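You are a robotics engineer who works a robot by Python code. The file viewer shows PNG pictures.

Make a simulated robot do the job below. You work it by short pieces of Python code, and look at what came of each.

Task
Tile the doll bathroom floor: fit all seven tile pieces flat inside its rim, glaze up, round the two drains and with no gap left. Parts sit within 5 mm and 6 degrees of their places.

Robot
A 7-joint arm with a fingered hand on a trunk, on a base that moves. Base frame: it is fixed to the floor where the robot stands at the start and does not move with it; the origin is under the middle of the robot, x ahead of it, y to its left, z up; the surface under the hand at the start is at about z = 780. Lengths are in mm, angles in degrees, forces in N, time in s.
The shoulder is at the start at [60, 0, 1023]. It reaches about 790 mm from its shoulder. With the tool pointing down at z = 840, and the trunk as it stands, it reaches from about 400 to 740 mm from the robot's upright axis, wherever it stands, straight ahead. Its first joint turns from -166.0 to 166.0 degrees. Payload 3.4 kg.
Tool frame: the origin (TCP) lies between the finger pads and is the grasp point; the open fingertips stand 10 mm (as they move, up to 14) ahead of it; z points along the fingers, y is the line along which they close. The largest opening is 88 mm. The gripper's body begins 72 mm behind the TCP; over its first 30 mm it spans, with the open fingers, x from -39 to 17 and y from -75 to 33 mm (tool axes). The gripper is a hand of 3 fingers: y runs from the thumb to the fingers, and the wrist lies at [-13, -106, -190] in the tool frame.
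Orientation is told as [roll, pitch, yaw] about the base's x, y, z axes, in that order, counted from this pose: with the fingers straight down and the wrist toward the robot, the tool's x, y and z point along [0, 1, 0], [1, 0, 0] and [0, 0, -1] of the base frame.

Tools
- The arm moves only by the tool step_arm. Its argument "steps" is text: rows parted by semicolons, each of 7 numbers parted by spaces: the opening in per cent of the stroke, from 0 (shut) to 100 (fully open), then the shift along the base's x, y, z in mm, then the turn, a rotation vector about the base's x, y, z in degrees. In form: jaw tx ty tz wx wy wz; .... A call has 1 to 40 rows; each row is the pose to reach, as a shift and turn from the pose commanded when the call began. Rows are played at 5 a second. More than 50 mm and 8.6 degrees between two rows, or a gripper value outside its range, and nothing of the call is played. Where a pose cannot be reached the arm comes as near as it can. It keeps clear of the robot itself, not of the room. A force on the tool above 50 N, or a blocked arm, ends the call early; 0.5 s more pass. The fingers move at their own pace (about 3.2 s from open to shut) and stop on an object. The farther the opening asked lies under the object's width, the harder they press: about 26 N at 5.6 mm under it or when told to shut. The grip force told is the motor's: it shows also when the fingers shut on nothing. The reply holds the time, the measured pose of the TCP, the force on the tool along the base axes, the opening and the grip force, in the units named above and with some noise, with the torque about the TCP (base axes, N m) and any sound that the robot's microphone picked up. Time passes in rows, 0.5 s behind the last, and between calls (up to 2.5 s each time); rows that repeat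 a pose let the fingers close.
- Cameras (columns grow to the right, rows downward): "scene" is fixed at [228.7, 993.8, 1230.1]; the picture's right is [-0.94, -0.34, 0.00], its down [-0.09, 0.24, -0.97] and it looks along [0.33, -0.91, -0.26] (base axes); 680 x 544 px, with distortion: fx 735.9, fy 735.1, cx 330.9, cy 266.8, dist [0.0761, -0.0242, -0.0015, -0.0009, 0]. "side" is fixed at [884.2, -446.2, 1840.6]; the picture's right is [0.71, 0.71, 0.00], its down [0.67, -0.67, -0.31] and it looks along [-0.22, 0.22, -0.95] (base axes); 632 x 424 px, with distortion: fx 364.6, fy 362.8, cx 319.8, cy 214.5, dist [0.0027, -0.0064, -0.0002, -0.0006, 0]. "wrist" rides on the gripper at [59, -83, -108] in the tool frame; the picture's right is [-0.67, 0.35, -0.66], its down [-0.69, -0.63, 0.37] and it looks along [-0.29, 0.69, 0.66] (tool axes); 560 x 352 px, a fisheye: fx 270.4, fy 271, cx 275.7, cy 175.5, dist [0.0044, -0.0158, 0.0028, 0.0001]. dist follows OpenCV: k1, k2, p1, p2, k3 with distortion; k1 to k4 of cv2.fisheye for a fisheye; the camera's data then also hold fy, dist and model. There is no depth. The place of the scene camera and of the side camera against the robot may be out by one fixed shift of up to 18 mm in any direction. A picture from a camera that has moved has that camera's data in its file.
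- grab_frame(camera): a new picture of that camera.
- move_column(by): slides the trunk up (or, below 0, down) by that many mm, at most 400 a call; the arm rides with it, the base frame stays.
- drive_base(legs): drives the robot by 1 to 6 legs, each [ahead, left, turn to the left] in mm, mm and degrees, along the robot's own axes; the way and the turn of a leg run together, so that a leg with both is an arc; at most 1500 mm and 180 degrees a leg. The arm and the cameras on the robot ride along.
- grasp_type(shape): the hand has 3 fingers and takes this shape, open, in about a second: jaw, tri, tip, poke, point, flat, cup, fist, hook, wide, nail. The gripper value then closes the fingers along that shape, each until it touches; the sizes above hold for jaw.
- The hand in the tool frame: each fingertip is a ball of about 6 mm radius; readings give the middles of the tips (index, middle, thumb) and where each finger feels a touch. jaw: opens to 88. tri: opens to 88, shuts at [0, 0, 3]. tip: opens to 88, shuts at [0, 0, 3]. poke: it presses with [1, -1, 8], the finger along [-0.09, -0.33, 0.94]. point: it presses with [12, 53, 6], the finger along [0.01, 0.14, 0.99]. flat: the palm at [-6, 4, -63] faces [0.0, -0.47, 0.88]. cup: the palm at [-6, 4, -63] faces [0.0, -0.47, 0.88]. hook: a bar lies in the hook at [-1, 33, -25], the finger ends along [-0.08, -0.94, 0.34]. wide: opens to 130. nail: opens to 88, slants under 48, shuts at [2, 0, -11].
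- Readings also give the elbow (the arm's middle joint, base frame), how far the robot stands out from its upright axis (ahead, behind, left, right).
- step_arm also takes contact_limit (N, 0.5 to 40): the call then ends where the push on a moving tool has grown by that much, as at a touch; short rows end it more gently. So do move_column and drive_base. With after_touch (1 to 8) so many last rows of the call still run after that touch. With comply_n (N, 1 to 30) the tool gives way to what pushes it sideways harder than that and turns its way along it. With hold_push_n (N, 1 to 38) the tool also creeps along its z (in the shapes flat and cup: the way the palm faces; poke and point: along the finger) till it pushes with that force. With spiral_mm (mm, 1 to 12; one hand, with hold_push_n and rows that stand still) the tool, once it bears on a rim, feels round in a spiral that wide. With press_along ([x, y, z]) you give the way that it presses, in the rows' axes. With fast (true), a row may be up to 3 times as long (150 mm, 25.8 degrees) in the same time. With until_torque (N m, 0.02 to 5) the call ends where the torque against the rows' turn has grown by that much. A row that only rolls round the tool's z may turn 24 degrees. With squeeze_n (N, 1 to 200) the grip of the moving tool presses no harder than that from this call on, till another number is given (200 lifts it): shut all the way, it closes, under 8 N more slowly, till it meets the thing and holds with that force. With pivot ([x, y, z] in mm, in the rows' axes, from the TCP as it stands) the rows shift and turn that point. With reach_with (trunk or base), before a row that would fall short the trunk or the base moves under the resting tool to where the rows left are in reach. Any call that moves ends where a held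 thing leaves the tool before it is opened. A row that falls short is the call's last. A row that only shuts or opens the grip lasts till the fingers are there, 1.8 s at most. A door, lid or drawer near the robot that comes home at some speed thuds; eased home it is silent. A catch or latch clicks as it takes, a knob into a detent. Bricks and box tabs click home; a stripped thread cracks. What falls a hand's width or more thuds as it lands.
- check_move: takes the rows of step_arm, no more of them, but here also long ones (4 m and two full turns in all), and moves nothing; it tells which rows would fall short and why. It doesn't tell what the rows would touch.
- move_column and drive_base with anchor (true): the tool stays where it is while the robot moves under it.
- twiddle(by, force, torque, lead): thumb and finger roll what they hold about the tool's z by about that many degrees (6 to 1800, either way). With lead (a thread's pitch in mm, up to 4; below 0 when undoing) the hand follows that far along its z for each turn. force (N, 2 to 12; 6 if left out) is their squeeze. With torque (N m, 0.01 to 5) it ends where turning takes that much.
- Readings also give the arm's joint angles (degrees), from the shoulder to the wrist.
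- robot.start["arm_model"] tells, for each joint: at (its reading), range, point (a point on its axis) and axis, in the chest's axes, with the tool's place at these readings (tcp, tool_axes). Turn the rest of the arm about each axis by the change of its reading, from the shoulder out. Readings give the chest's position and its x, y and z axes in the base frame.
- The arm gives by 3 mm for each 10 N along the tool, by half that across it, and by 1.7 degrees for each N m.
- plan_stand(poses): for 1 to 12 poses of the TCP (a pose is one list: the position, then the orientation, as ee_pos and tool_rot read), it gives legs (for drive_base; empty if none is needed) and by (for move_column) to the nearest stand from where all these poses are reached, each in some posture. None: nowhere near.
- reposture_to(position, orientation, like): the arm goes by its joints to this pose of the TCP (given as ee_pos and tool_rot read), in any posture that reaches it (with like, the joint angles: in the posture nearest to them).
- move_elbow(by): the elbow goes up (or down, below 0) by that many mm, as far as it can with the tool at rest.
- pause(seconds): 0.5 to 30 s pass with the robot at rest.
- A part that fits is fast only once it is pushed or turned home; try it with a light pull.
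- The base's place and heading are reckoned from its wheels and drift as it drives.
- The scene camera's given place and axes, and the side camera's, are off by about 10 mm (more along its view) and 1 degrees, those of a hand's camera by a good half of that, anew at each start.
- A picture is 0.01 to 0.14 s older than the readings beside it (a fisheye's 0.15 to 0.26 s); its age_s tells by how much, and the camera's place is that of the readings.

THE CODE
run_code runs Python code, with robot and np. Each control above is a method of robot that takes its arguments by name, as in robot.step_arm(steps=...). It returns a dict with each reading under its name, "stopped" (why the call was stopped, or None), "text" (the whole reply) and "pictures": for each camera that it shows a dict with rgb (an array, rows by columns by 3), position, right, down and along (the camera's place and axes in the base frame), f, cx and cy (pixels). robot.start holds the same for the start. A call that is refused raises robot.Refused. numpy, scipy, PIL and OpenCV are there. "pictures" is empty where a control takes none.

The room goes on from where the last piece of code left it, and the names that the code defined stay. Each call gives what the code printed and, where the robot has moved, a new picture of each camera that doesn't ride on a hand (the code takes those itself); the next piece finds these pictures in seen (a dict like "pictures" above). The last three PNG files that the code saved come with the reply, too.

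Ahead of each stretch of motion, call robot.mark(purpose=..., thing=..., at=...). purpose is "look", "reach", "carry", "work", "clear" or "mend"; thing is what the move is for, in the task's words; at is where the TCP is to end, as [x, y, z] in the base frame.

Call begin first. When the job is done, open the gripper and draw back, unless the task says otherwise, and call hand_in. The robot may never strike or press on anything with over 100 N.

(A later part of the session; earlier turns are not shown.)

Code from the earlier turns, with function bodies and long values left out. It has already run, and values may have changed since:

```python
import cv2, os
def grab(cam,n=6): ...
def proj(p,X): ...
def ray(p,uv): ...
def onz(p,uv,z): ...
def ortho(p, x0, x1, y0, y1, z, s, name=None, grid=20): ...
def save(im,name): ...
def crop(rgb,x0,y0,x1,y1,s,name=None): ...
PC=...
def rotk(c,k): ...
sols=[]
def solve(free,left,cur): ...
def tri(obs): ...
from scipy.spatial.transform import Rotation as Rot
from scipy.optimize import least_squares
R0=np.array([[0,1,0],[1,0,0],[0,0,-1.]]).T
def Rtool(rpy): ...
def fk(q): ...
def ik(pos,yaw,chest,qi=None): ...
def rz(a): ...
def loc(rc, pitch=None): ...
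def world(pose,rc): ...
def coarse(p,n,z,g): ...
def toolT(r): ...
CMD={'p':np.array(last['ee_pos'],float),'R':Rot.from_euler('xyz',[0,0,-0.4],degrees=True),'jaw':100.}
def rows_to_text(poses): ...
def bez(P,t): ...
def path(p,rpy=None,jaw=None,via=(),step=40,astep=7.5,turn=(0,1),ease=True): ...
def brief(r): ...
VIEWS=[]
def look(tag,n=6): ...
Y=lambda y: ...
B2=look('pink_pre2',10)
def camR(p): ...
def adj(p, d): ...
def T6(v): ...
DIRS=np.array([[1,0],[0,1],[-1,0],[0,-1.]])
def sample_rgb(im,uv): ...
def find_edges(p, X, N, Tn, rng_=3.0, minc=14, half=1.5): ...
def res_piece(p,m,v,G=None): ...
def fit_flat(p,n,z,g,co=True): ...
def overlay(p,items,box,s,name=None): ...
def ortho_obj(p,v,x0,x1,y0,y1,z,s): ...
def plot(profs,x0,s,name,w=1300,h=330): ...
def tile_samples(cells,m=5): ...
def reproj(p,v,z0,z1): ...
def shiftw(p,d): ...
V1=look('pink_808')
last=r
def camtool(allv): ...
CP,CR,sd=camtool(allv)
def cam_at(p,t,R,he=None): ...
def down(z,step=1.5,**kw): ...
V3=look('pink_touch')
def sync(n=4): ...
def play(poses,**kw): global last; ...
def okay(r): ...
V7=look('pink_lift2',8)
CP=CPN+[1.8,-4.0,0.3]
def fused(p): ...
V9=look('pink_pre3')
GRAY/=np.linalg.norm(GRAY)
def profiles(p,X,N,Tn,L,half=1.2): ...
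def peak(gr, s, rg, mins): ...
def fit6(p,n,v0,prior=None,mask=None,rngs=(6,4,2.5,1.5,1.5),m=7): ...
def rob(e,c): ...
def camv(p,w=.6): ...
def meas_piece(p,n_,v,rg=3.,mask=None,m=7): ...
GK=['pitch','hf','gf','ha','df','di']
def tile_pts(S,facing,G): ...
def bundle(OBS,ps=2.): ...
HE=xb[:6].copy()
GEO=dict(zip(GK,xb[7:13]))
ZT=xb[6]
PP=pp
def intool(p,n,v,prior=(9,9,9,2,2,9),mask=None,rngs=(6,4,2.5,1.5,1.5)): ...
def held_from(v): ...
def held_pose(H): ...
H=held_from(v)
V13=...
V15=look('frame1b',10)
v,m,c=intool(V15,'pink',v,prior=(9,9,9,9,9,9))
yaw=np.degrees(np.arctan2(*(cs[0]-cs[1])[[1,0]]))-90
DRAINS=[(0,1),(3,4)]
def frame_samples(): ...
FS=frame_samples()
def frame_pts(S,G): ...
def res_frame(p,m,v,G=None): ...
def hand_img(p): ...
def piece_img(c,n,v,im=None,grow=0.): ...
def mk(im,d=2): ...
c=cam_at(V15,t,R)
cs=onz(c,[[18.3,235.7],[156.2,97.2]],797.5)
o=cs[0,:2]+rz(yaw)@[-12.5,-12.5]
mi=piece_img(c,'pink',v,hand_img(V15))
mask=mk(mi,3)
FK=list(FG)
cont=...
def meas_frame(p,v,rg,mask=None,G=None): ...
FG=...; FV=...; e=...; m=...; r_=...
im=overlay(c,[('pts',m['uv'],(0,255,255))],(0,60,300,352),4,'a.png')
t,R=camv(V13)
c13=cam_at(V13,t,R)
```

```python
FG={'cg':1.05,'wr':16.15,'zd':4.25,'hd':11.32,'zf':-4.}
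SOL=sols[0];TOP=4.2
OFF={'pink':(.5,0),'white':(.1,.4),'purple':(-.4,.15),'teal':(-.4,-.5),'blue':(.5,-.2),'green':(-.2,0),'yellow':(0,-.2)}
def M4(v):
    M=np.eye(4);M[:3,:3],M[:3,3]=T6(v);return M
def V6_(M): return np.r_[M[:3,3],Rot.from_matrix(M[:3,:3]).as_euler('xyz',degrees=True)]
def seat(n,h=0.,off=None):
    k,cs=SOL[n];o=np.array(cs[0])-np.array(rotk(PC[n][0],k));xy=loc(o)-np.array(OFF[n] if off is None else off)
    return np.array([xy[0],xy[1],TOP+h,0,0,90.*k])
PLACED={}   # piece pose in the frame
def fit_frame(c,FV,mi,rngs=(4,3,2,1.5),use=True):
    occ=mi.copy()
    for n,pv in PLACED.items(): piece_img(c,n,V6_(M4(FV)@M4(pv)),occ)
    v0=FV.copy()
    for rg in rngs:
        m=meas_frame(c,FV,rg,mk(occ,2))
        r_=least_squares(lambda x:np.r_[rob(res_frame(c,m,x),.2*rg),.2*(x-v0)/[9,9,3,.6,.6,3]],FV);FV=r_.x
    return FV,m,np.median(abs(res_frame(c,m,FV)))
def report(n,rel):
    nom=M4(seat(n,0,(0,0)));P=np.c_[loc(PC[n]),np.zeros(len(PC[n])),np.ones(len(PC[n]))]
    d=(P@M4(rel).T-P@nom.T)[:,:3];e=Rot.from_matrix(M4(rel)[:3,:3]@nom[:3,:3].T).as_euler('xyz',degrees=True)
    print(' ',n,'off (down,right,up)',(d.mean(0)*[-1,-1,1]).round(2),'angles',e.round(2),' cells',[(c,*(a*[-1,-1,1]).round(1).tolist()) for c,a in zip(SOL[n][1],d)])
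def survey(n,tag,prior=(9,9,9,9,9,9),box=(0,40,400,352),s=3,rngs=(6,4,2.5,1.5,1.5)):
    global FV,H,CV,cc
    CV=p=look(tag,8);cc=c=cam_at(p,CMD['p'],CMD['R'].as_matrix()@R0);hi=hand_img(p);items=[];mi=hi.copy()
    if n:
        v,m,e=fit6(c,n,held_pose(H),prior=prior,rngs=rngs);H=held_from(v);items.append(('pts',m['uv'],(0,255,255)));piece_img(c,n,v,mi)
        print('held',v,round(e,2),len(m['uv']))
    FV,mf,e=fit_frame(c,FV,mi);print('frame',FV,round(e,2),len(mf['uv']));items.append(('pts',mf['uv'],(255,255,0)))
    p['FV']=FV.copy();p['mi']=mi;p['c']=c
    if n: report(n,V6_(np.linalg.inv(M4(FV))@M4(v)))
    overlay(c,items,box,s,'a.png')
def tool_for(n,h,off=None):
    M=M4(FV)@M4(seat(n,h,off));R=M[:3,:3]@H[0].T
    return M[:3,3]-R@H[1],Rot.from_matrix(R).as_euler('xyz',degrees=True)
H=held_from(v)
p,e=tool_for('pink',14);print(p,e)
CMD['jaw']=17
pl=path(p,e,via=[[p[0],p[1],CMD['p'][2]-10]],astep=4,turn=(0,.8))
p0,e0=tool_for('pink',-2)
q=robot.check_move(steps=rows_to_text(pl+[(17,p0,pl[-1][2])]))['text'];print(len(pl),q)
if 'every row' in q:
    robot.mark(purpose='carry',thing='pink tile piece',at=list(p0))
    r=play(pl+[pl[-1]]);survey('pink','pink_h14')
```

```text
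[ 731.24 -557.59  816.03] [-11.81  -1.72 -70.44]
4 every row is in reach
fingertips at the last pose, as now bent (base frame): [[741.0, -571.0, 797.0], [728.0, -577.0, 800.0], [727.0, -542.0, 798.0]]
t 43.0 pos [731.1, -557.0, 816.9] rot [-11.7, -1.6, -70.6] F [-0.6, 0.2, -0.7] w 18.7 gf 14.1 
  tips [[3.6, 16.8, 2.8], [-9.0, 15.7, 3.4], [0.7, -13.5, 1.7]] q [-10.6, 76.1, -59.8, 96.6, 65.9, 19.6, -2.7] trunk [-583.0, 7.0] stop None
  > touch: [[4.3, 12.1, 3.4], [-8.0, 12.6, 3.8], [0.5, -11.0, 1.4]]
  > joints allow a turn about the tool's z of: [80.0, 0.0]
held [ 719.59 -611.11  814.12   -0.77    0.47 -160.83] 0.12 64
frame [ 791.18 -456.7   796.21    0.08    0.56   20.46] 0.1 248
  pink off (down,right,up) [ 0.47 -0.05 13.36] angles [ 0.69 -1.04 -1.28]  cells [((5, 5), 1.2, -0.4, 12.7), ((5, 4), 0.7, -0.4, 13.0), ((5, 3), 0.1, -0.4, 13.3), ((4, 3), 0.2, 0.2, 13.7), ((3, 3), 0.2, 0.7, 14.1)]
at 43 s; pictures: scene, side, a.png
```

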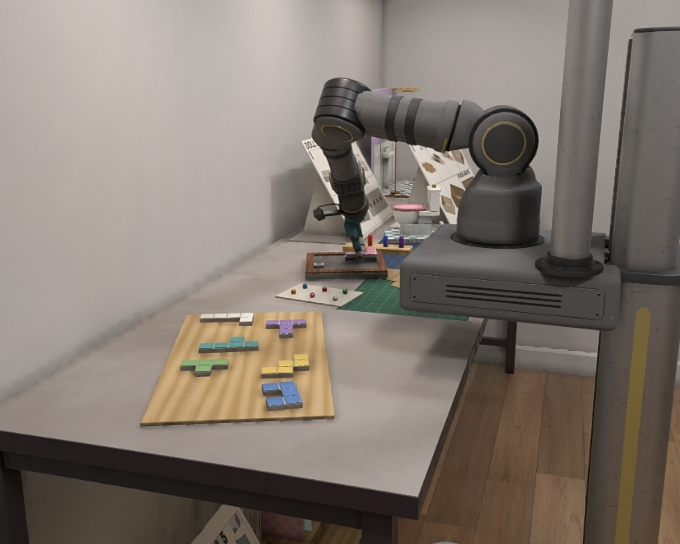

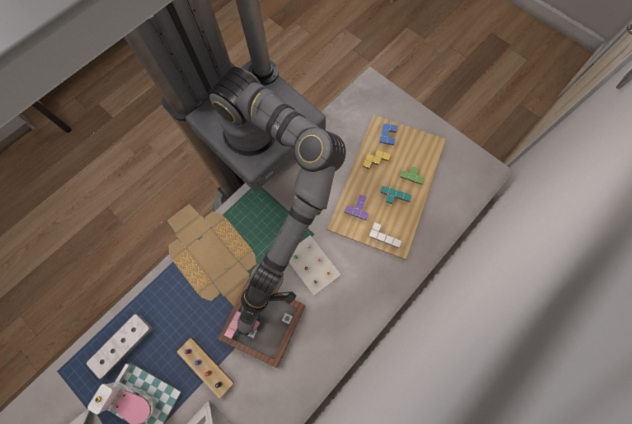

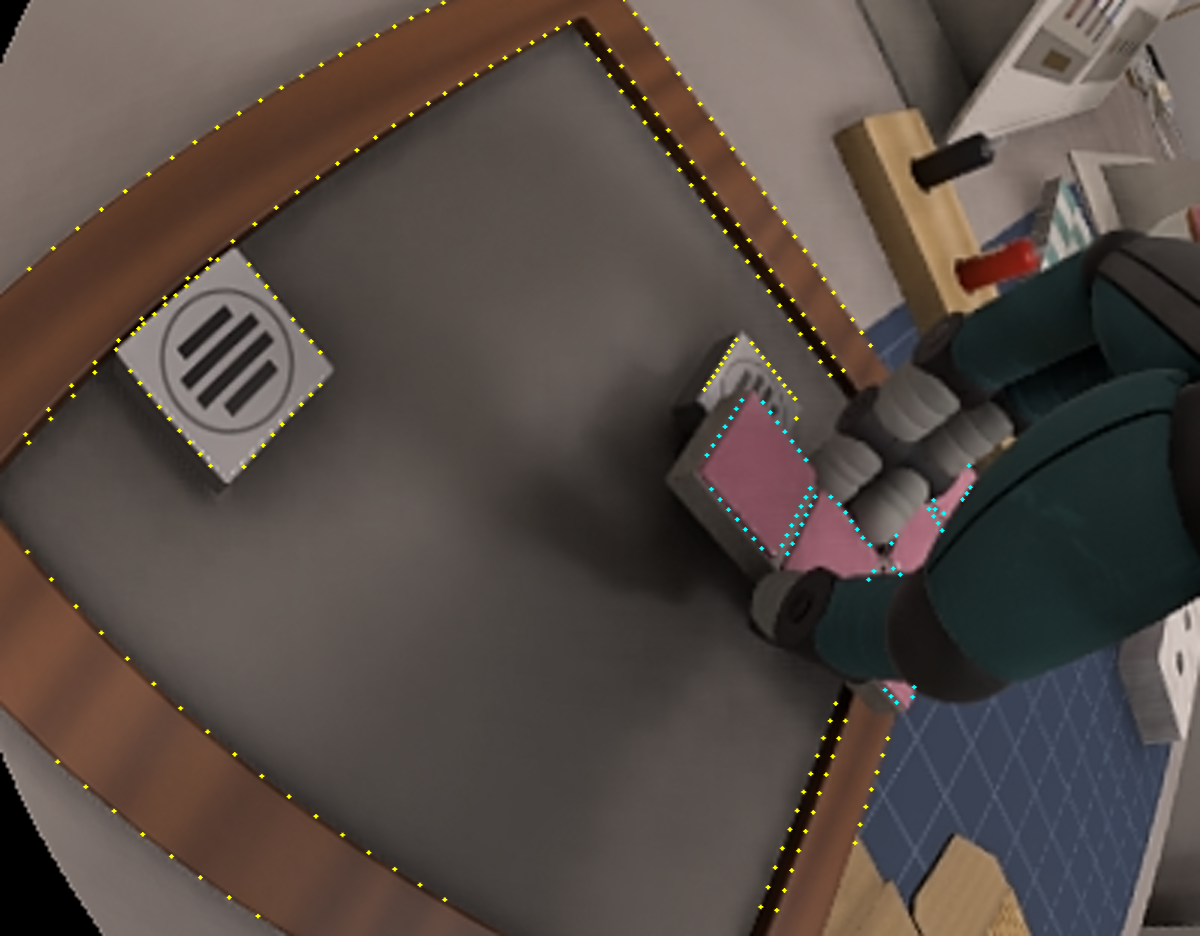

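```python
def lower(n,hs,limit=3,off=None):
    pl=[]
    for h in hs:
        p,e=tool_for(n,h,off);pl.append((CMD['jaw'],p,Rot.from_euler('xyz',e,degrees=True)))
    return play(pl,contact_limit=limit)
r=lower('pink',[12,10.5,9,7.5,6,4.5,3,2,1,0,-0.5])
survey('pink','pink_in',box=(130,90,360,320),s=4.5)
```

```text
t 45.2 pos [731.5, -557.2, 808.0] rot [-12.7, -2.5, -69.2] F [-0.3, 0.1, 1.8] w 18.9 gf 13.6 
  tips [[3.6, 16.8, 2.8], [-9.0, 15.7, 3.4], [0.7, -13.5, 1.7]] q [-10.2, 76.6, -58.1, 96.6, 66.4, 16.7, -4.2] trunk [-583.0, 7.0] stop stopped in row 9: the force on the tool changed by as much as was asked; the commanded pose now lies on the row's line, as far along as the tool got
  > touch: [[4.5, 12.7, 3.3], [-9.0, 11.9, 4.2], [0.9, -11.1, 1.7]]
  > joints allow a turn about the tool's z of: [80.0, 0.0]
  > stopped in row 9: the force on the tool changed by as much as was asked; the commanded pose now lies on the row's line, as far along as the tool got
  sync [ 730.89 -557.21  807.16] [0.28 0.49 0.53]
held [ 720.17 -611.49  807.04   -0.54   -3.14 -159.7 ] 0.1 57
frame [ 791.42 -457.13  799.11    0.77    0.36   20.22] 0.11 251
  pink off (down,right,up) [0.31 0.09 3.75] angles [-0.23  2.77  0.04]  cells [((5, 5), 0.3, 0.1, 4.6), ((5, 4), 0.3, 0.1, 4.5), ((5, 3), 0.3, 0.1, 4.4), ((4, 3), 0.3, 0.1, 3.2), ((3, 3), 0.4, 0.1, 2.1)]
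at 45 s; pictures: scene, side, a.png
```

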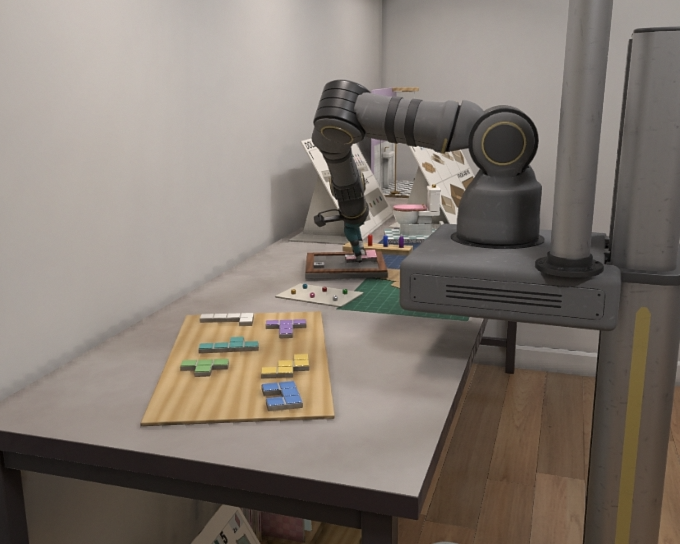

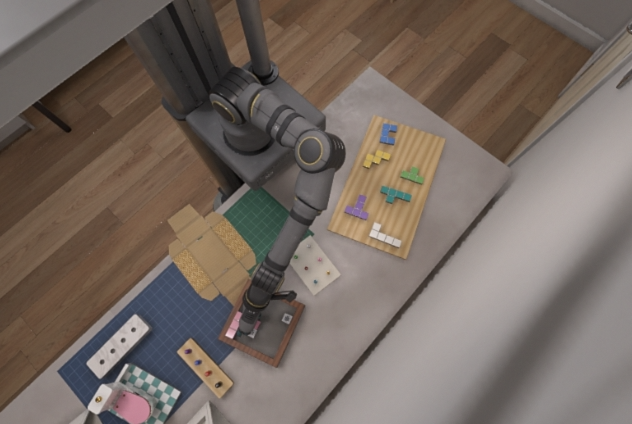

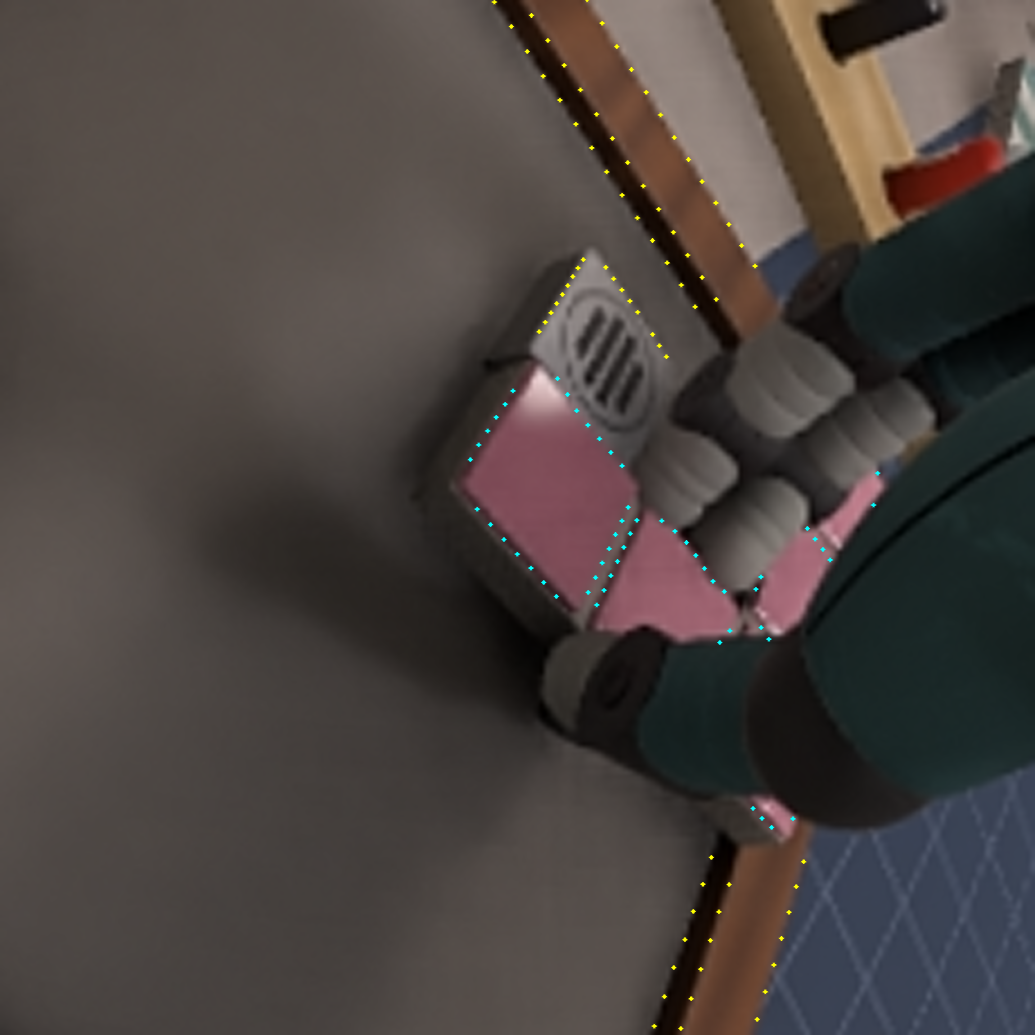

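```python
print(last['torque'],last['contact_force'])
survey('pink','pink_in2',box=(130,90,360,320),s=4.5)
def box_polys(n,v,zs=(-1.2,-8.2),h=11.5):
    R,t=T6(v);out=[];cs=set(PC[n])
    for cell in PC[n]:
        for d in DIRS:
            if (cell[0]-int(d[0]),cell[1]-int(d[1])) in cs: continue
            tt=np.array([-d[1],d[0]]);ends=[]
            for sg in(1,-1):
                nb=(cell[0]-int(sg*tt[0]),cell[1]-int(sg*tt[1]));ends.append(loc(cell)+d*h+sg*tt*(24-h if nb in cs else h))
            for z in zs: out.append(np.c_[ends,[z,z]]@R.T+t)
    return out
def rim_polys(FV):
    R,t=T6(FV);h=72+FG['cg']
    return [np.array([[-60+a*h,-60+b*h,z] for a,b in((1,1),(1,-1),(-1,-1),(-1,1))])@R.T+t for z in(0,FG['zf'])]
def gam(p,g=1.7):
    q=dict(p);q['rgb']=p['rgb']*g;return q
a=overlay(gam(cc),[('poly',box_polys('pink',held_pose(H)),(0,255,255)),('poly',rim_polys(FV),(255,255,0))],(262,245,322,305),10)
b=crop(cc['rgb']*1.7,262,245,322,305,10)
a2=overlay(gam(cc),[('poly',box_polys('pink',held_pose(H)),(0,255,255))],(210,140,310,240),6)
b2=crop(cc['rgb']*1.7,210,140,310,240,6)
save(np.vstack([np.hstack([a,b]),np.hstack([a2,b2])]),'b.png')
sc=grab('scene',8);sd_=grab('side',8);save(np.hstack([crop(sc['rgb'],335,235,395,285,12),crop(sd_['rgb'],210,305,260,355,12)]),'c.png')
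```

```text
[-0.03, 0.04, 0.04] [-0.3, 0.1, 1.8]
held [ 720.08 -611.45  807.03   -0.61   -3.21 -159.78] 0.09 59
frame [ 791.42 -457.13  799.12    0.77    0.36   20.22] 0.11 252
  pink off (down,right,up) [0.34 0.05 3.77] angles [-0.17  2.84 -0.04]  cells [((5, 5), 0.3, 0.0, 4.6), ((5, 4), 0.3, 0.0, 4.5), ((5, 3), 0.3, 0.0, 4.4), ((4, 3), 0.3, 0.1, 3.2), ((3, 3), 0.4, 0.1, 2.1)]
at 45 s; pictures: a.png, b.png, c.png
```

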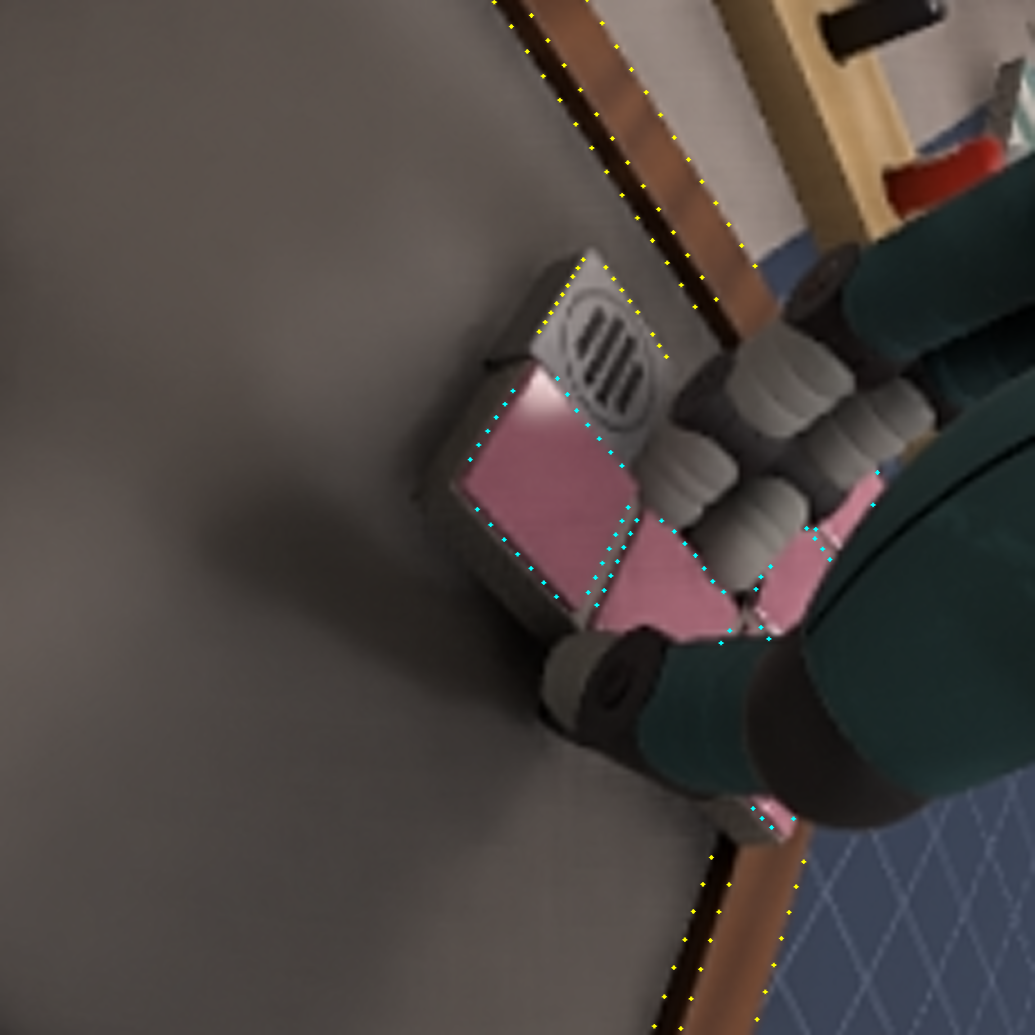

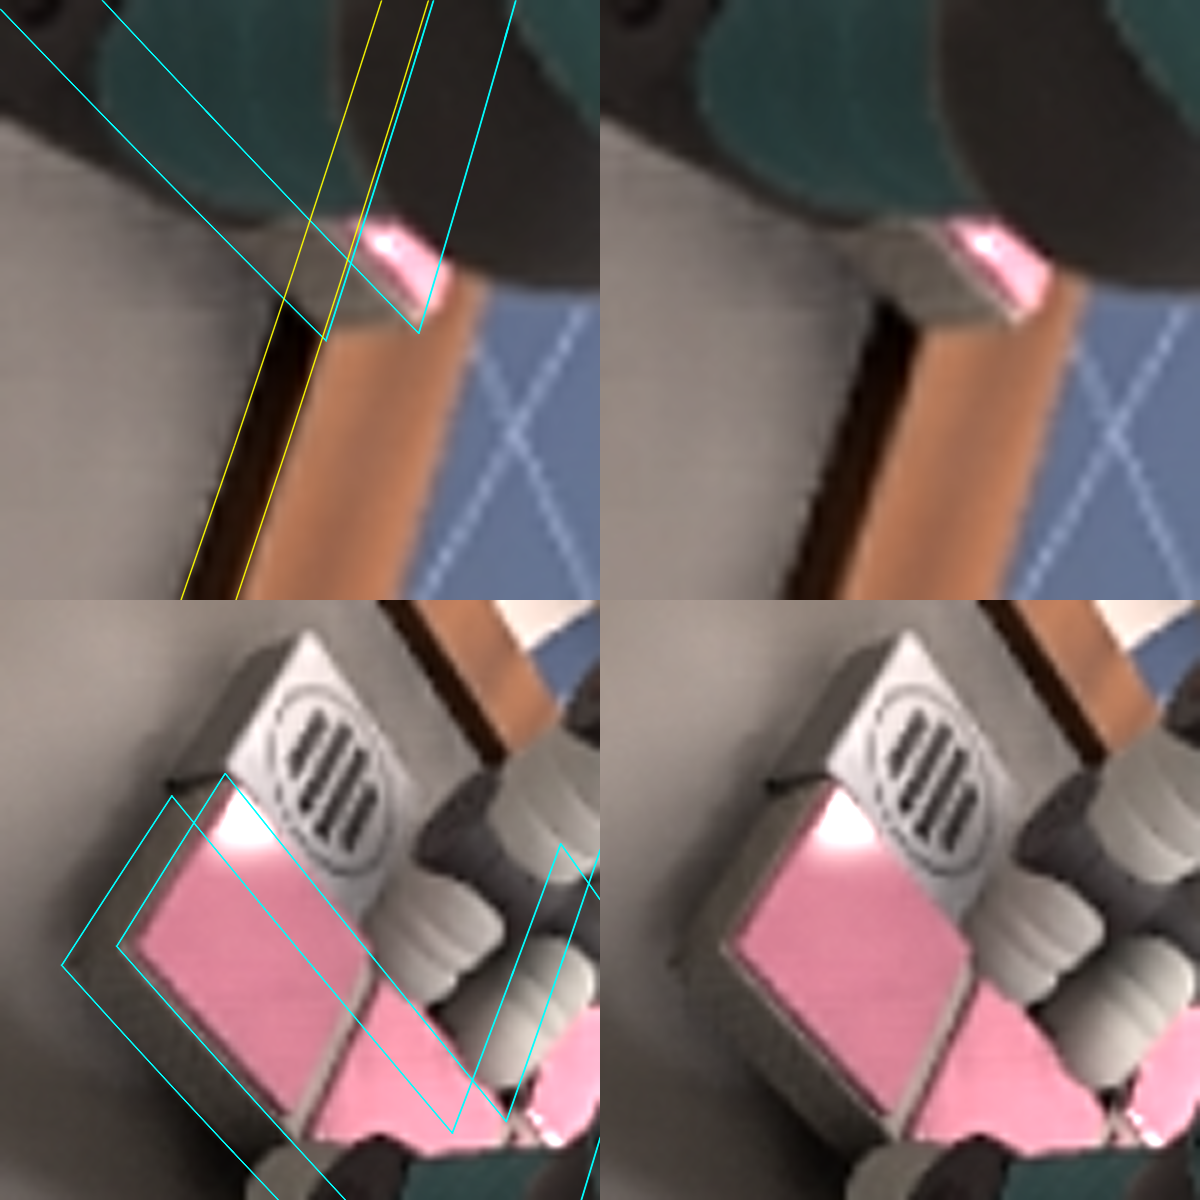

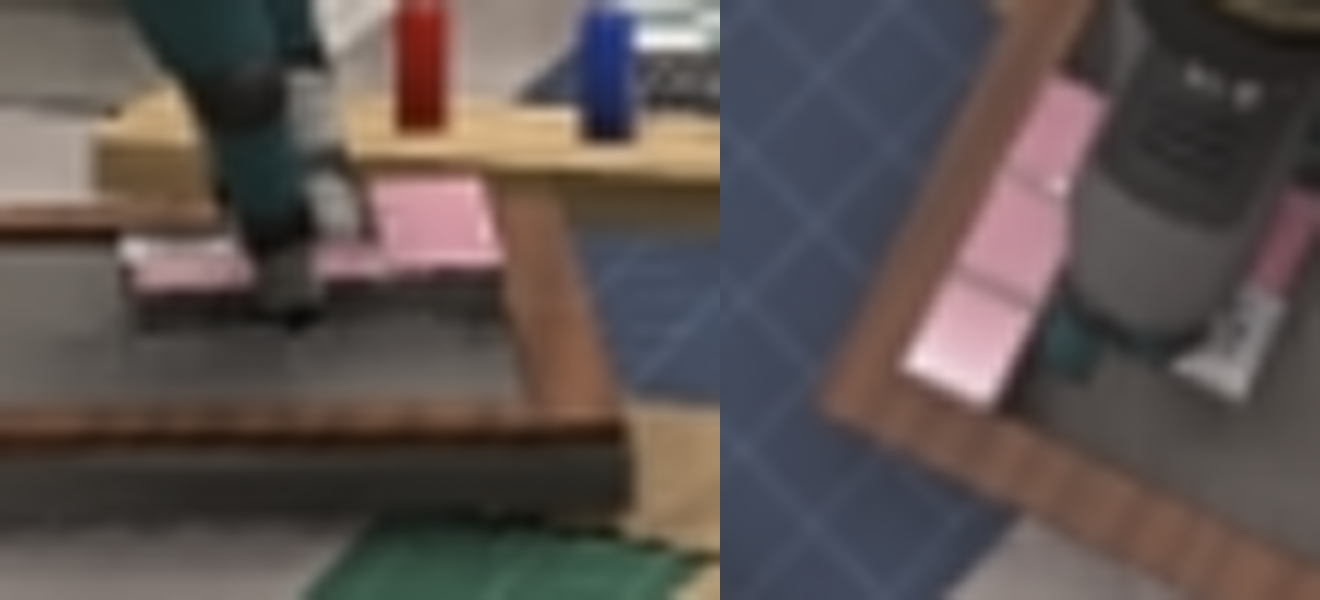

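```python
V15['c']=cam_at(V15,V15['cmd']['p'],V15['cmd']['R'].as_matrix()@R0);V15['mi']=mi;V15['FV']=np.array([791.49,-456.31,796.93,.14,.21,20.52])
fv=[V15]+[p for p in VIEWS if p['tag'] in('pink_h14','pink_in2')]
def frame_samples():
    S=[]
    for d in DIRS:
        for u in np.arange(-67.5,68,4.5): S.append((0,-60,-60,d[0],d[1],u));S.append((3,-60,-60,d[0],d[1],u))
        for u in np.arange(-81,82,4.5): S.append((1,-60,-60,d[0],d[1],u))
        for r_,c_ in DRAINS:
            for u in np.linspace(-8,8,9): S.append((2,-24*r_,-24*c_,d[0],d[1],u))
    return np.array(S,float)
def frame_pts(S,G):
    k=S[:,0].astype(int);n=S[:,3:5];t=np.c_[-n[:,1],n[:,0]]
    h=np.array([72+G['cg'],72+G['cg']+G['wr'],G['hd'],72+G['cg']-G.get('bv',0)])[k];z=np.array([0,G.get('zo',0),G['zd'],G['zf']])[k]
    return np.c_[S[:,1:3]+n*h[:,None]+t*S[:,5:6],z]
def frame_ba(fv,keys):
    ms=[meas_frame(p['c'],p['FV'],2,mk(p['mi'],2)) for p in fv];g0=np.array([FG.get(k,0) for k in keys]);nk=len(keys)
    def f(x):
        G=dict(FG);G.update(zip(keys,x[:nk]))
        return np.concatenate([rob(res_frame(p['c'],m,x[nk+6*i:nk+6*i+6],G),.4) for i,(p,m) in enumerate(zip(fv,ms))])
    r_=least_squares(f,np.r_[g0,np.concatenate([p['FV'] for p in fv])]);x=r_.x
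    print(dict(zip(keys,x[:nk].round(2).tolist())),(.2*np.sqrt(np.diag(np.linalg.inv(r_.jac.T@r_.jac))))[:nk],'rms',r_.fun.std());print(x[nk:].reshape(-1,6))
    G=dict(FG);G.update(zip(keys,x[:nk]))
    for i,(p,m) in enumerate(zip(fv,ms)):
        e=res_frame(p['c'],m,x[nk+6*i:nk+6*i+6],G);o=[]
        for k in range(4):
            for d,nm in zip(DIRS,'TLBR'):
                s=(m['S'][:,0]==k)&(m['S'][:,3]==d[0])&(m['S'][:,4]==d[1])
                if s.sum(): o.append('%d%s %.2f'%(k,nm,np.median(e[s])))
        print('  ',', '.join(o))
    return G
G1=frame_ba(fv,['cg','wr','zd','hd','zf']);G2=frame_ba(fv,['cg','wr','zd','hd','zf','bv','zo'])
def drain_polys(FV,G):
    R,t=T6(FV);return [np.array([[-24*r_+a*11.5,-24*c_+b*11.5,z] for a,b in((1,1),(1,-1),(-1,-1),(-1,1))])@R.T+t for z in(G['zd'],G['zf']) for r_,c_ in DRAINS]
save(np.vstack([np.hstack([overlay(gam(V15['c'],2),it,(185,170,235,225),10) for it in([],[('poly',drain_polys(V15['FV'],FG),(0,255,255))])]),np.hstack([overlay(gam(cc,2),it,(230,135,280,190),10) for it in([],[('poly',drain_polys(FV,FG),(0,255,255))])])]),'a.png')
```

```text
{'cg': 0.71, 'wr': 16.16, 'zd': 3.68, 'hd': 11.29, 'zf': -4.18} [0.02 0.02 0.04 0.01 0.02] rms 0.1687769838156265
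[[ 791.33 -456.07  798.35    0.34    0.03   20.58]
 [ 791.19 -456.67  797.05    0.28    0.48   20.55]
 [ 791.4  -457.11  799.9     0.96    0.27   20.33]]
   0T 0.02, 0L 0.21, 0B 0.00, 0R -0.11, 1T 0.14, 1L -0.15, 1B 0.09, 1R 0.01, 2T 0.02, 2L 0.18, 2B 0.11, 2R -0.22, 3B -0.10, 3R 0.21
   0T 0.08, 0L -0.28, 0B 0.06, 0R -0.10, 1T 0.04, 1L -0.93, 1B 0.03, 1R -0.03, 2T 0.04, 2L -0.15, 2B -0.02, 2R 0.05, 3T -0.29, 3B -0.05, 3R 0.01
   0T 0.13, 0L -0.18, 0B 0.11, 0R -0.11, 1T 0.05, 1L -1.02, 1B -0.01, 1R -0.06, 2T -0.03, 2L -0.15, 2B -0.08, 2R 0.04, 3T -0.18, 3B -0.09, 3R 0.02
{'cg': 0.72, 'wr': 16.14, 'zd': 3.69, 'hd': 11.29, 'zf': -4.06, 'bv': 0.13, 'zo': 0.03} [0.02 0.03 0.04 0.01 0.04 0.03 0.04] rms 0.1672623141900969
[[ 791.32 -456.07  798.38    0.36    0.02   20.58]
 [ 791.19 -456.67  797.06    0.29    0.47   20.55]
 [ 791.4  -457.11  799.9     0.97    0.26   20.33]]
   0T 0.02, 0L 0.19, 0B -0.04, 0R -0.11, 1T 0.13, 1L -0.16, 1B 0.12, 1R 0.01, 2T 0.01, 2L 0.18, 2B 0.12, 2R -0.21, 3B -0.06, 3R 0.23
   0T 0.07, 0L -0.29, 0B 0.06, 0R -0.08, 1T 0.03, 1L -0.96, 1B 0.04, 1R -0.02, 2T 0.05, 2L -0.16, 2B -0.03, 2R 0.05, 3T -0.06, 3B -0.05, 3R -0.00
   0T 0.10, 0L -0.19, 0B 0.12, 0R -0.09, 1T 0.05, 1L -1.06, 1B -0.01, 1R -0.07, 2T -0.02, 2L -0.16, 2B -0.09, 2R 0.04, 3T 0.01, 3B -0.10, 3R -0.01
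at 45 s; pictures: a.png
```

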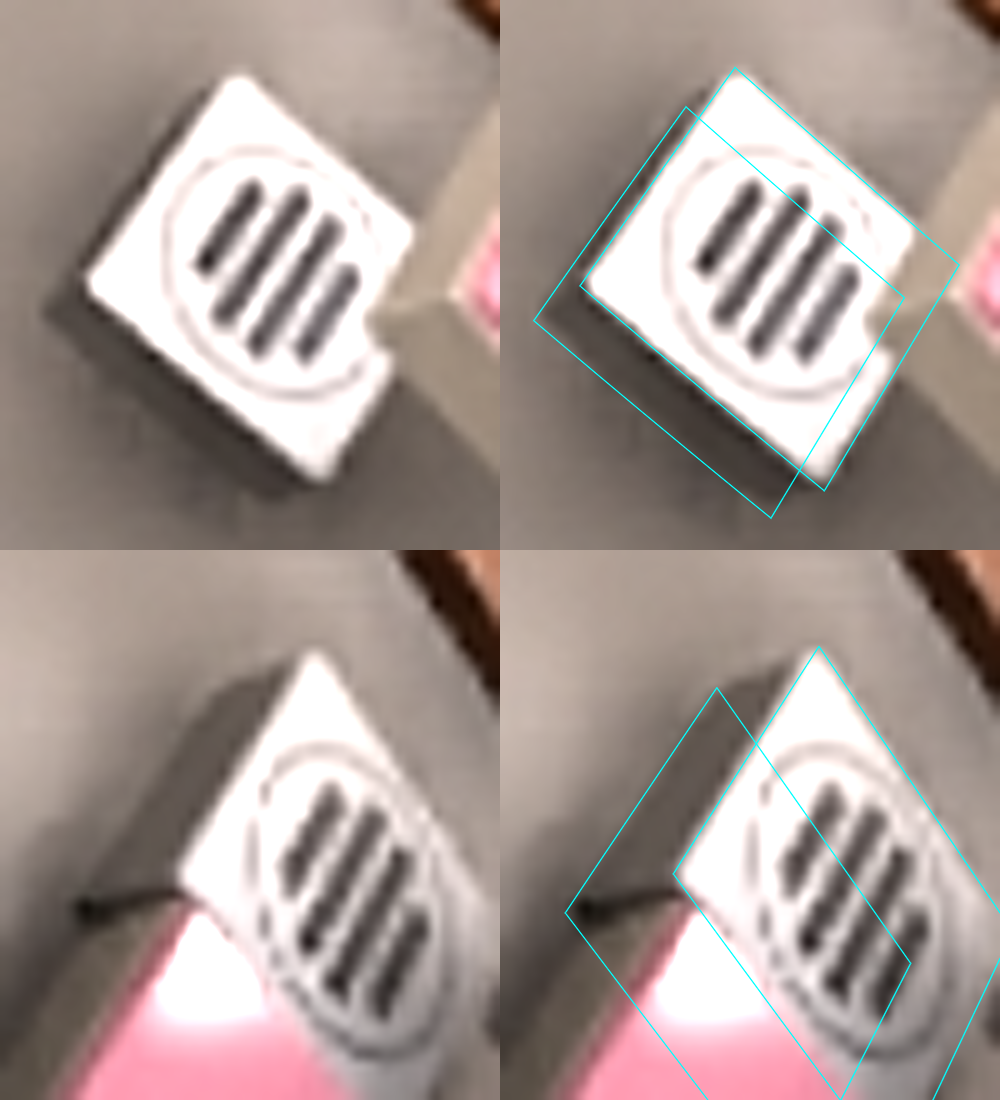

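```python
from scipy.sparse import lil_matrix
INT=np.zeros(6)
def cam_at(p,t,R,he=None,it=None):
    it=INT if it is None else it
    q={'rgb':p['rgb'],'model':'fisheye','f':270.4+it[0],'fy':271.+it[0]+it[1],'cx':275.7+it[2],'cy':175.5+it[3],'dist':np.array([0.0044+it[4]/100,-0.0158+it[5]/100,0.0028,0.0001])}
    q['position']=t+R@CP;q['_R']=R@CR
    return adj(q,HE if he is None else he)
# data base of views: each has pose, sigma, and list of (object key, kind, measurement)
DB=[]
OBJ={n:np.array(PP[n],float) for n in PP}
FW=np.array([791.3,-456.5,799.,20.5])
def add_view(p,objs,sig=(.7,.12)):
    t,R=camv(p);DB.append({'p':p,'t':t,'R':R,'d':np.zeros(6),'objs':objs,'sig':sig,'m':{}})
for p,o in((B2,['blue','pink','yellow','green']),(V1,['blue','pink']),(V3,['blue','pink']),(V7,['blue','green','yellow']),(V9,['green','yellow','pink2']),(V13,['green','teal','purple'])): add_view(p,o)
for p in fv: add_view(p,['frame'],(.7,.12) if p['tag']!='pink_in2' else (2,.4))
def vcam(D,d=None,he=None,it=None):
    d=D['d'] if d is None else d
    return cam_at(D['p'],D['t']+d[:3],Rot.from_rotvec(np.radians(d[3:6])).as_matrix()@D['R'],he,it)
def base(k): return k.rstrip('0123456789').replace('F_','')
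def objpose(k,o,zt,fw,top):
    if k.startswith('F_'): return V6_(M4([*fw[:3],0,0,fw[3]])@M4([o[0],o[1],top,0,0,o[2]]))
    return np.array([o[0],o[1],zt,0,0,o[2]])
def remeasure(D,rngs=(3,2,1.5)):
    c=vcam(D);mi=D['p'].get('mi',hand_img(D['p']))
    for k in D['objs']:
        if k=='frame':
            v=np.r_[FW[:3],0,0,FW[3]];occ=mi.copy()
            for k2 in D['objs']+D.get('occ',[]):
                if k2.startswith('F_'): piece_img(c,base(k2),objpose(k2,OBJ[k2],ZT,FW,TOP),occ)
            for rg in (5,)+tuple(rngs):
                m=meas_frame(c,v,rg,mk(occ,2));v0=v.copy();v=least_squares(lambda x:np.r_[rob(res_frame(c,m,x),.2*rg),.1*(x-v0)],v).x
        else:
            v,m,e=fit6(c,base(k),objpose(k,OBJ[k],ZT,FW,TOP),prior=(30,30,2,.3,.3,9),rngs=rngs,mask=mk(mi,1))
        if m is not None and len(m['uv'])>8: D['m'][k]=m
        else: D['m'].pop(k,None)
FK=['cg','wr','zd','hd','zf']
def full_ba(zdsig=.3,isig=(3,.5,3,3,1,1),commit=True):
    global HE,INT,GEO,FG,ZT,FW,TOP
    ks=[k for k in OBJ if any(k in D['m'] for D in DB)];gk=GK[1:]
    x0=np.r_[HE,INT,[GEO[k] for k in gk],[FG[k] for k in FK],ZT,FW,TOP,np.concatenate([OBJ[k] for k in ks]),np.concatenate([D['d'] for D in DB])];b=28+3*len(ks)
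    def vres(x,i,show=False):
        D=DB[i];d=x[b+6*i:b+6*i+6];c=vcam(D,d,x[:6],x[6:12]);G=dict(zip(gk,x[12:17]));G['pitch']=24.;F=dict(zip(FK,x[17:22]))
        out=[d/np.repeat(D['sig'],3)];txt=[]
        for k,m in D['m'].items():
            if k=='frame': e=res_frame(c,m,np.r_[x[23:26],0,0,x[26]],F)
            else: j=28+3*ks.index(k);e=res_piece(c,m,objpose(k,x[j:j+3],x[22],x[23:27],x[27]),G)
            txt.append('%s %.2f'%(k,np.median(abs(e))));out.append(rob(e,.35)/.3)
        if show: print(D['p']['tag'],d,', '.join(txt))
        return np.concatenate(out)
    pri=lambda x:np.r_[(x[:3]-[.58,-.23,.8])/1.5,x[3:6]/1.,x[6:12]/np.array(isig),(x[19]-x[21]-7.0)/zdsig,(x[27]-3.3)/1.]
    f=lambda x:np.concatenate([pri(x)]+[vres(x,i) for i in range(len(DB))])
    def jac(x):
        parts=[pri(x)]+[vres(x,i) for i in range(len(DB))];o=np.cumsum([0]+[len(a) for a in parts]);J=np.zeros((o[-1],len(x)))
        for j in range(len(x)):
            y=x.copy();y[j]+=1e-4;J[:o[1],j]=(pri(y)-parts[0])/1e-4
            for i in range(len(DB)):
                if j>=b and (j-b)//6!=i: continue
                if 28<=j<b and ks[(j-28)//3] not in DB[i]['m']: continue
                J[o[i+1]:o[i+2],j]=(vres(y,i)-parts[i+1])/1e-4
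        return J
    r=least_squares(f,x0,jac,max_nfev=25);x=r.x;sd=np.sqrt(np.diag(np.linalg.inv(r.jac.T@r.jac)))
    for i in range(len(DB)): vres(x,i,True)
    print('cost',r.cost,len(r.fun));print('HE',x[:6],sd[:6],'\nINT',x[6:12],sd[6:12],'\n',gk,x[12:17],'\n',FK,x[17:22],sd[17:22],'\nZT,FW,TOP',x[22:28],sd[22:28])
    if commit:
        HE=x[:6].copy();INT=x[6:12].copy();GEO=dict(zip(gk,x[12:17]));GEO['pitch']=24.;FG=dict(zip(FK,x[17:22]));ZT=x[22];FW=x[23:27].copy();TOP=x[27]
        for j,k in enumerate(ks): OBJ[k]=x[28+3*j:31+3*j].copy()
        for i,D in enumerate(DB): D['d']=x[b+6*i:b+6*i+6].copy()
FG={'cg':.6,'wr':16.1,'zd':3.3,'hd':11.3,'zf':-4.}
for D in DB: remeasure(D)
full_ba()
for D in DB: remeasure(D)
full_ba(zdsig=3)
```

```text
pink_pre2 [-0.17  0.34  1.89 -0.11 -0.07  0.05] blue 0.10, pink 0.09, yellow 0.19, green 0.09
pink_808 [ 0.19  0.46 -0.1  -0.02 -0.12 -0.16] blue 0.07, pink 0.11
pink_touch [-0.16 -0.79 -0.92 -0.13 -0.08 -0.08] blue 0.08, pink 0.14
pink_lift2 [ 0.07  0.23 -0.7  -0.06 -0.12  0.01] blue 0.09, green 0.09, yellow 0.02
pink_pre3 [ 0.31 -0.11  0.57 -0.03 -0.03  0.17] green 0.06, yellow 0.22, pink2 0.13
carry_mid [-0.12 -0.04 -0.69 -0.04 -0.14  0.05] green 0.18, teal 0.11, purple 0.06
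frame1b [-0.48 -0.25 -0.84 -0.22 -0.25  0.07] frame 0.09
pink_h14 [ 0.44  0.23  0.94  0.05 -0.21 -0.08] frame 0.09
pink_in2 [ 0.92  0.84 -0.57 -0.58 -0.18  0.09] frame 0.10
cost 375.426014968701 2215
HE [ 2.15  1.39  0.57 -0.84  0.27  1.34] [1.05 1.1  1.15 0.28 0.19 0.25] 
INT [-1.62  0.75  1.36 -0.34  0.77 -0.31] [0.55 0.22 0.86 0.69 0.25 0.16] 
 ['hf', 'gf', 'ha', 'df', 'di'] [11.18  0.43 11.03 -0.12 -0.3 ] 
 ['cg', 'wr', 'zd', 'hd', 'zf'] [ 0.71 16.14  3.63 11.29 -4.21] [0.04 0.03 0.07 0.02 0.04] 
ZT,FW,TOP [ 794.87  791.18 -456.61  799.7    19.75    3.3 ] [1.49 1.02 0.9  1.52 0.39 1.  ]
pink_pre2 [-0.17  0.35  1.93 -0.11 -0.08  0.05] blue 0.09, pink 0.09, yellow 0.16, green 0.09
pink_808 [ 0.18  0.46 -0.1  -0.01 -0.12 -0.16] blue 0.07, pink 0.11
pink_touch [-0.16 -0.79 -0.96 -0.13 -0.07 -0.08] blue 0.08, pink 0.15
pink_lift2 [ 0.07  0.23 -0.69 -0.05 -0.12  0.01] blue 0.09, green 0.08, yellow 0.02
pink_pre3 [ 0.31 -0.12  0.57 -0.02 -0.03  0.17] green 0.06, yellow 0.24, pink2 0.14
carry_mid [-0.11 -0.05 -0.72 -0.03 -0.12  0.05] green 0.18, teal 0.13, purple 0.05
frame1b [-0.5  -0.26 -0.82 -0.2  -0.24  0.07] frame 0.09
pink_h14 [ 0.46  0.23  0.92  0.05 -0.21 -0.07] frame 0.08
pink_in2 [ 0.93  0.86 -0.59 -0.57 -0.19  0.09] frame 0.09
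cost 369.3174520997691 2212
HE [ 2.18  1.31  0.62 -0.81  0.35  1.34] [1.05 1.1  1.15 0.28 0.19 0.25] 
INT [-1.54  0.68  1.95 -0.43  0.83 -0.33] [0.55 0.22 0.87 0.69 0.25 0.16] 
 ['hf', 'gf', 'ha', 'df', 'di'] [11.18  0.44 11.03 -0.13 -0.3 ] 
 ['cg', 'wr', 'zd', 'hd', 'zf'] [ 0.74 16.14  3.69 11.3  -4.21] [0.04 0.03 0.07 0.02 0.04] 
ZT,FW,TOP [ 794.72  791.28 -456.67  799.51   19.76    3.3 ] [1.49 1.02 0.9  1.52 0.39 1.  ]
at 45 s; pictures: none, as the robot has not moved
```

```python
def frame_pts(S,G):
    k=S[:,0].astype(int);n=S[:,3:5];t=np.c_[-n[:,1],n[:,0]]
    h=np.array([72+G['cg'],72+G['cg']+G['wr'],G['hd'],72+G['cg']-.15])[k];z=np.array([0,0,G['zd'],G['zf']])[k]
    return np.c_[S[:,1:3]+n*h[:,None]+t*S[:,5:6],z]
_mf=meas_frame
def meas_frame(p,v,rg,mask=None,G=None):
    m=_mf(p,v,rg,mask,G);R,t=T6(v);X=frame_pts(m['S'],G or FG)@R.T+t;d=(X-p['position'])@R
    sl=(d[:,:2]*m['S'][:,3:5]).sum(1)/-d[:,2]
    ok=~((m['S'][:,0]==1)&(sl<0.1));return {k:a[ok] for k,a in m.items()}
INT=np.zeros(6);HE=np.array([0.58,-0.23,0.8,-0.6,-0.15,0.63]);FW[3]=20.5
OBJ={n:np.array(PP[n],float) for n in PP}
for D in DB: D['d'][:]=0;remeasure(D)
full_ba(isig=[.001]*6)
def body_prof(c,n,v,cell,d,u=(-7,7)):
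    R,t=T6(v);d=np.array(d,float);tt=np.array([-d[1],d[0]]);s=np.arange(8,20,.05)+.025;uu=np.linspace(*u,40)
    X=loc(cell)+s[:,None,None]*d+uu[None,:,None]*tt;X=np.concatenate([X,np.zeros(X.shape[:2]+(1,))],-1)
    cp=(c['position']-t)@R;sl=((cp[:2]-loc(cell))@d-11.5)/cp[2];print(n,cell,d,'slope',round(sl,3))
    return sample_rgb(c['rgb'],proj(c,X@R.T+t)).mean(1)
def cmdcam(p): return cam_at(p,p['cmd']['p'],p['cmd']['R'].as_matrix()@R0)
prs=[]
for p,g in((V7,[728.7,233.7,838.3,.3,-10.6,23.9]),(V15,[718,-612.9,850.2,-1.65,11.6,-160]),(V13,[892.2,-163.9,908.3,0,0,-64.4])):
    c=cmdcam(p);v,m,e=fit6(c,'pink',g,prior=(9,)*6);print(v,e)
    prs+=[body_prof(c,'pink',v,(2,2),(0,-1)),body_prof(c,'pink',v,(2,2),(-1,0))]
def plot(profs,x0,s,name,w=1200,h=200):
    ims=[]
    for pr in profs:
        im=np.full((h,w,3),255,np.uint8);k=w/len(pr)
        for x in range(0,int(len(pr)/s)+1):
            cv2.line(im,(int(x*s*k),0),(int(x*s*k),h),(215,215,215),1);cv2.putText(im,str(x0+x),(int(x*s*k)-8,h-4),0,.4,(0,0,0))
        for c,col in enumerate([(255,0,0),(0,160,0),(0,0,255)]):
            cv2.polylines(im,[np.c_[(np.arange(len(pr))+.5)*k,h-15-(pr[:,c]-pr.min())*(h-20)/np.ptp(pr)].astype(np.int32)],False,col,1,cv2.LINE_AA)
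        ims.append(im)
    save(np.vstack(ims),name)
plot(prs,8,20,'a.png')
```

```text
pink_pre2 [-0.29  0.24  1.83 -0.12 -0.06  0.06] blue 0.10, pink 0.10, yellow 0.16, green 0.08
pink_808 [ 0.18  0.46 -0.09 -0.02 -0.14 -0.15] blue 0.08, pink 0.12
pink_touch [-0.03 -0.69 -0.86 -0.12 -0.11 -0.08] blue 0.08, pink 0.14
pink_lift2 [ 0.06  0.15 -0.69 -0.06 -0.13  0.01] blue 0.09, green 0.06, yellow 0.02
pink_pre3 [ 0.4  -0.13  0.61 -0.01 -0.02  0.15] green 0.06, yellow 0.22, pink2 0.13
carry_mid [-0.2   0.06 -0.76 -0.02 -0.13  0.05] green 0.19, teal 0.10, purple 0.05
frame1b [-0.34 -0.16 -0.83 -0.2  -0.23  0.07] frame 0.13
pink_h14 [ 0.32  0.15  0.93  0.03 -0.25 -0.07] frame 0.07
pink_in2 [ 0.75  0.73 -0.54 -0.59 -0.23  0.09] frame 0.09
cost 369.9432327694941 2213
HE [ 1.51  1.54  0.04 -1.    0.16  1.29] [1.04 1.09 1.14 0.26 0.14 0.24] 
INT [-0.  0.  0.  0.  0. -0.] [0. 0. 0. 0. 0. 0.] 
 ['hf', 'gf', 'ha', 'df', 'di'] [11.15  0.42 11.07 -0.13 -0.3 ] 
 ['cg', 'wr', 'zd', 'hd', 'zf'] [ 0.7  16.13  3.66 11.29 -4.05] [0.03 0.03 0.05 0.02 0.04] 
ZT,FW,TOP [ 794.81  790.83 -456.27  799.77   19.65    3.3 ] [1.47 1.01 0.89 1.5  0.38 1.  ]
[732.71 232.64 838.91  -0.08  -9.28  23.28] 0.1116973852574154
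pink (2, 2) [ 0. -1.] slope 0.425
pink (2, 2) [-1.  0.] slope -0.135
[ 714.23 -611.71  850.79   -1.56   11.77 -160.72] 0.11374257018294154
pink (2, 2) [ 0. -1.] slope 0.817
pink (2, 2) [-1.  0.] slope 0.561
[ 891.43 -167.87  908.77    0.13    0.05  -65.2 ] 0.08842023922569715
pink (2, 2) [ 0. -1.] slope 0.678
pink (2, 2) [-1.  0.] slope 0.28
at 45 s; pictures: a.png
```

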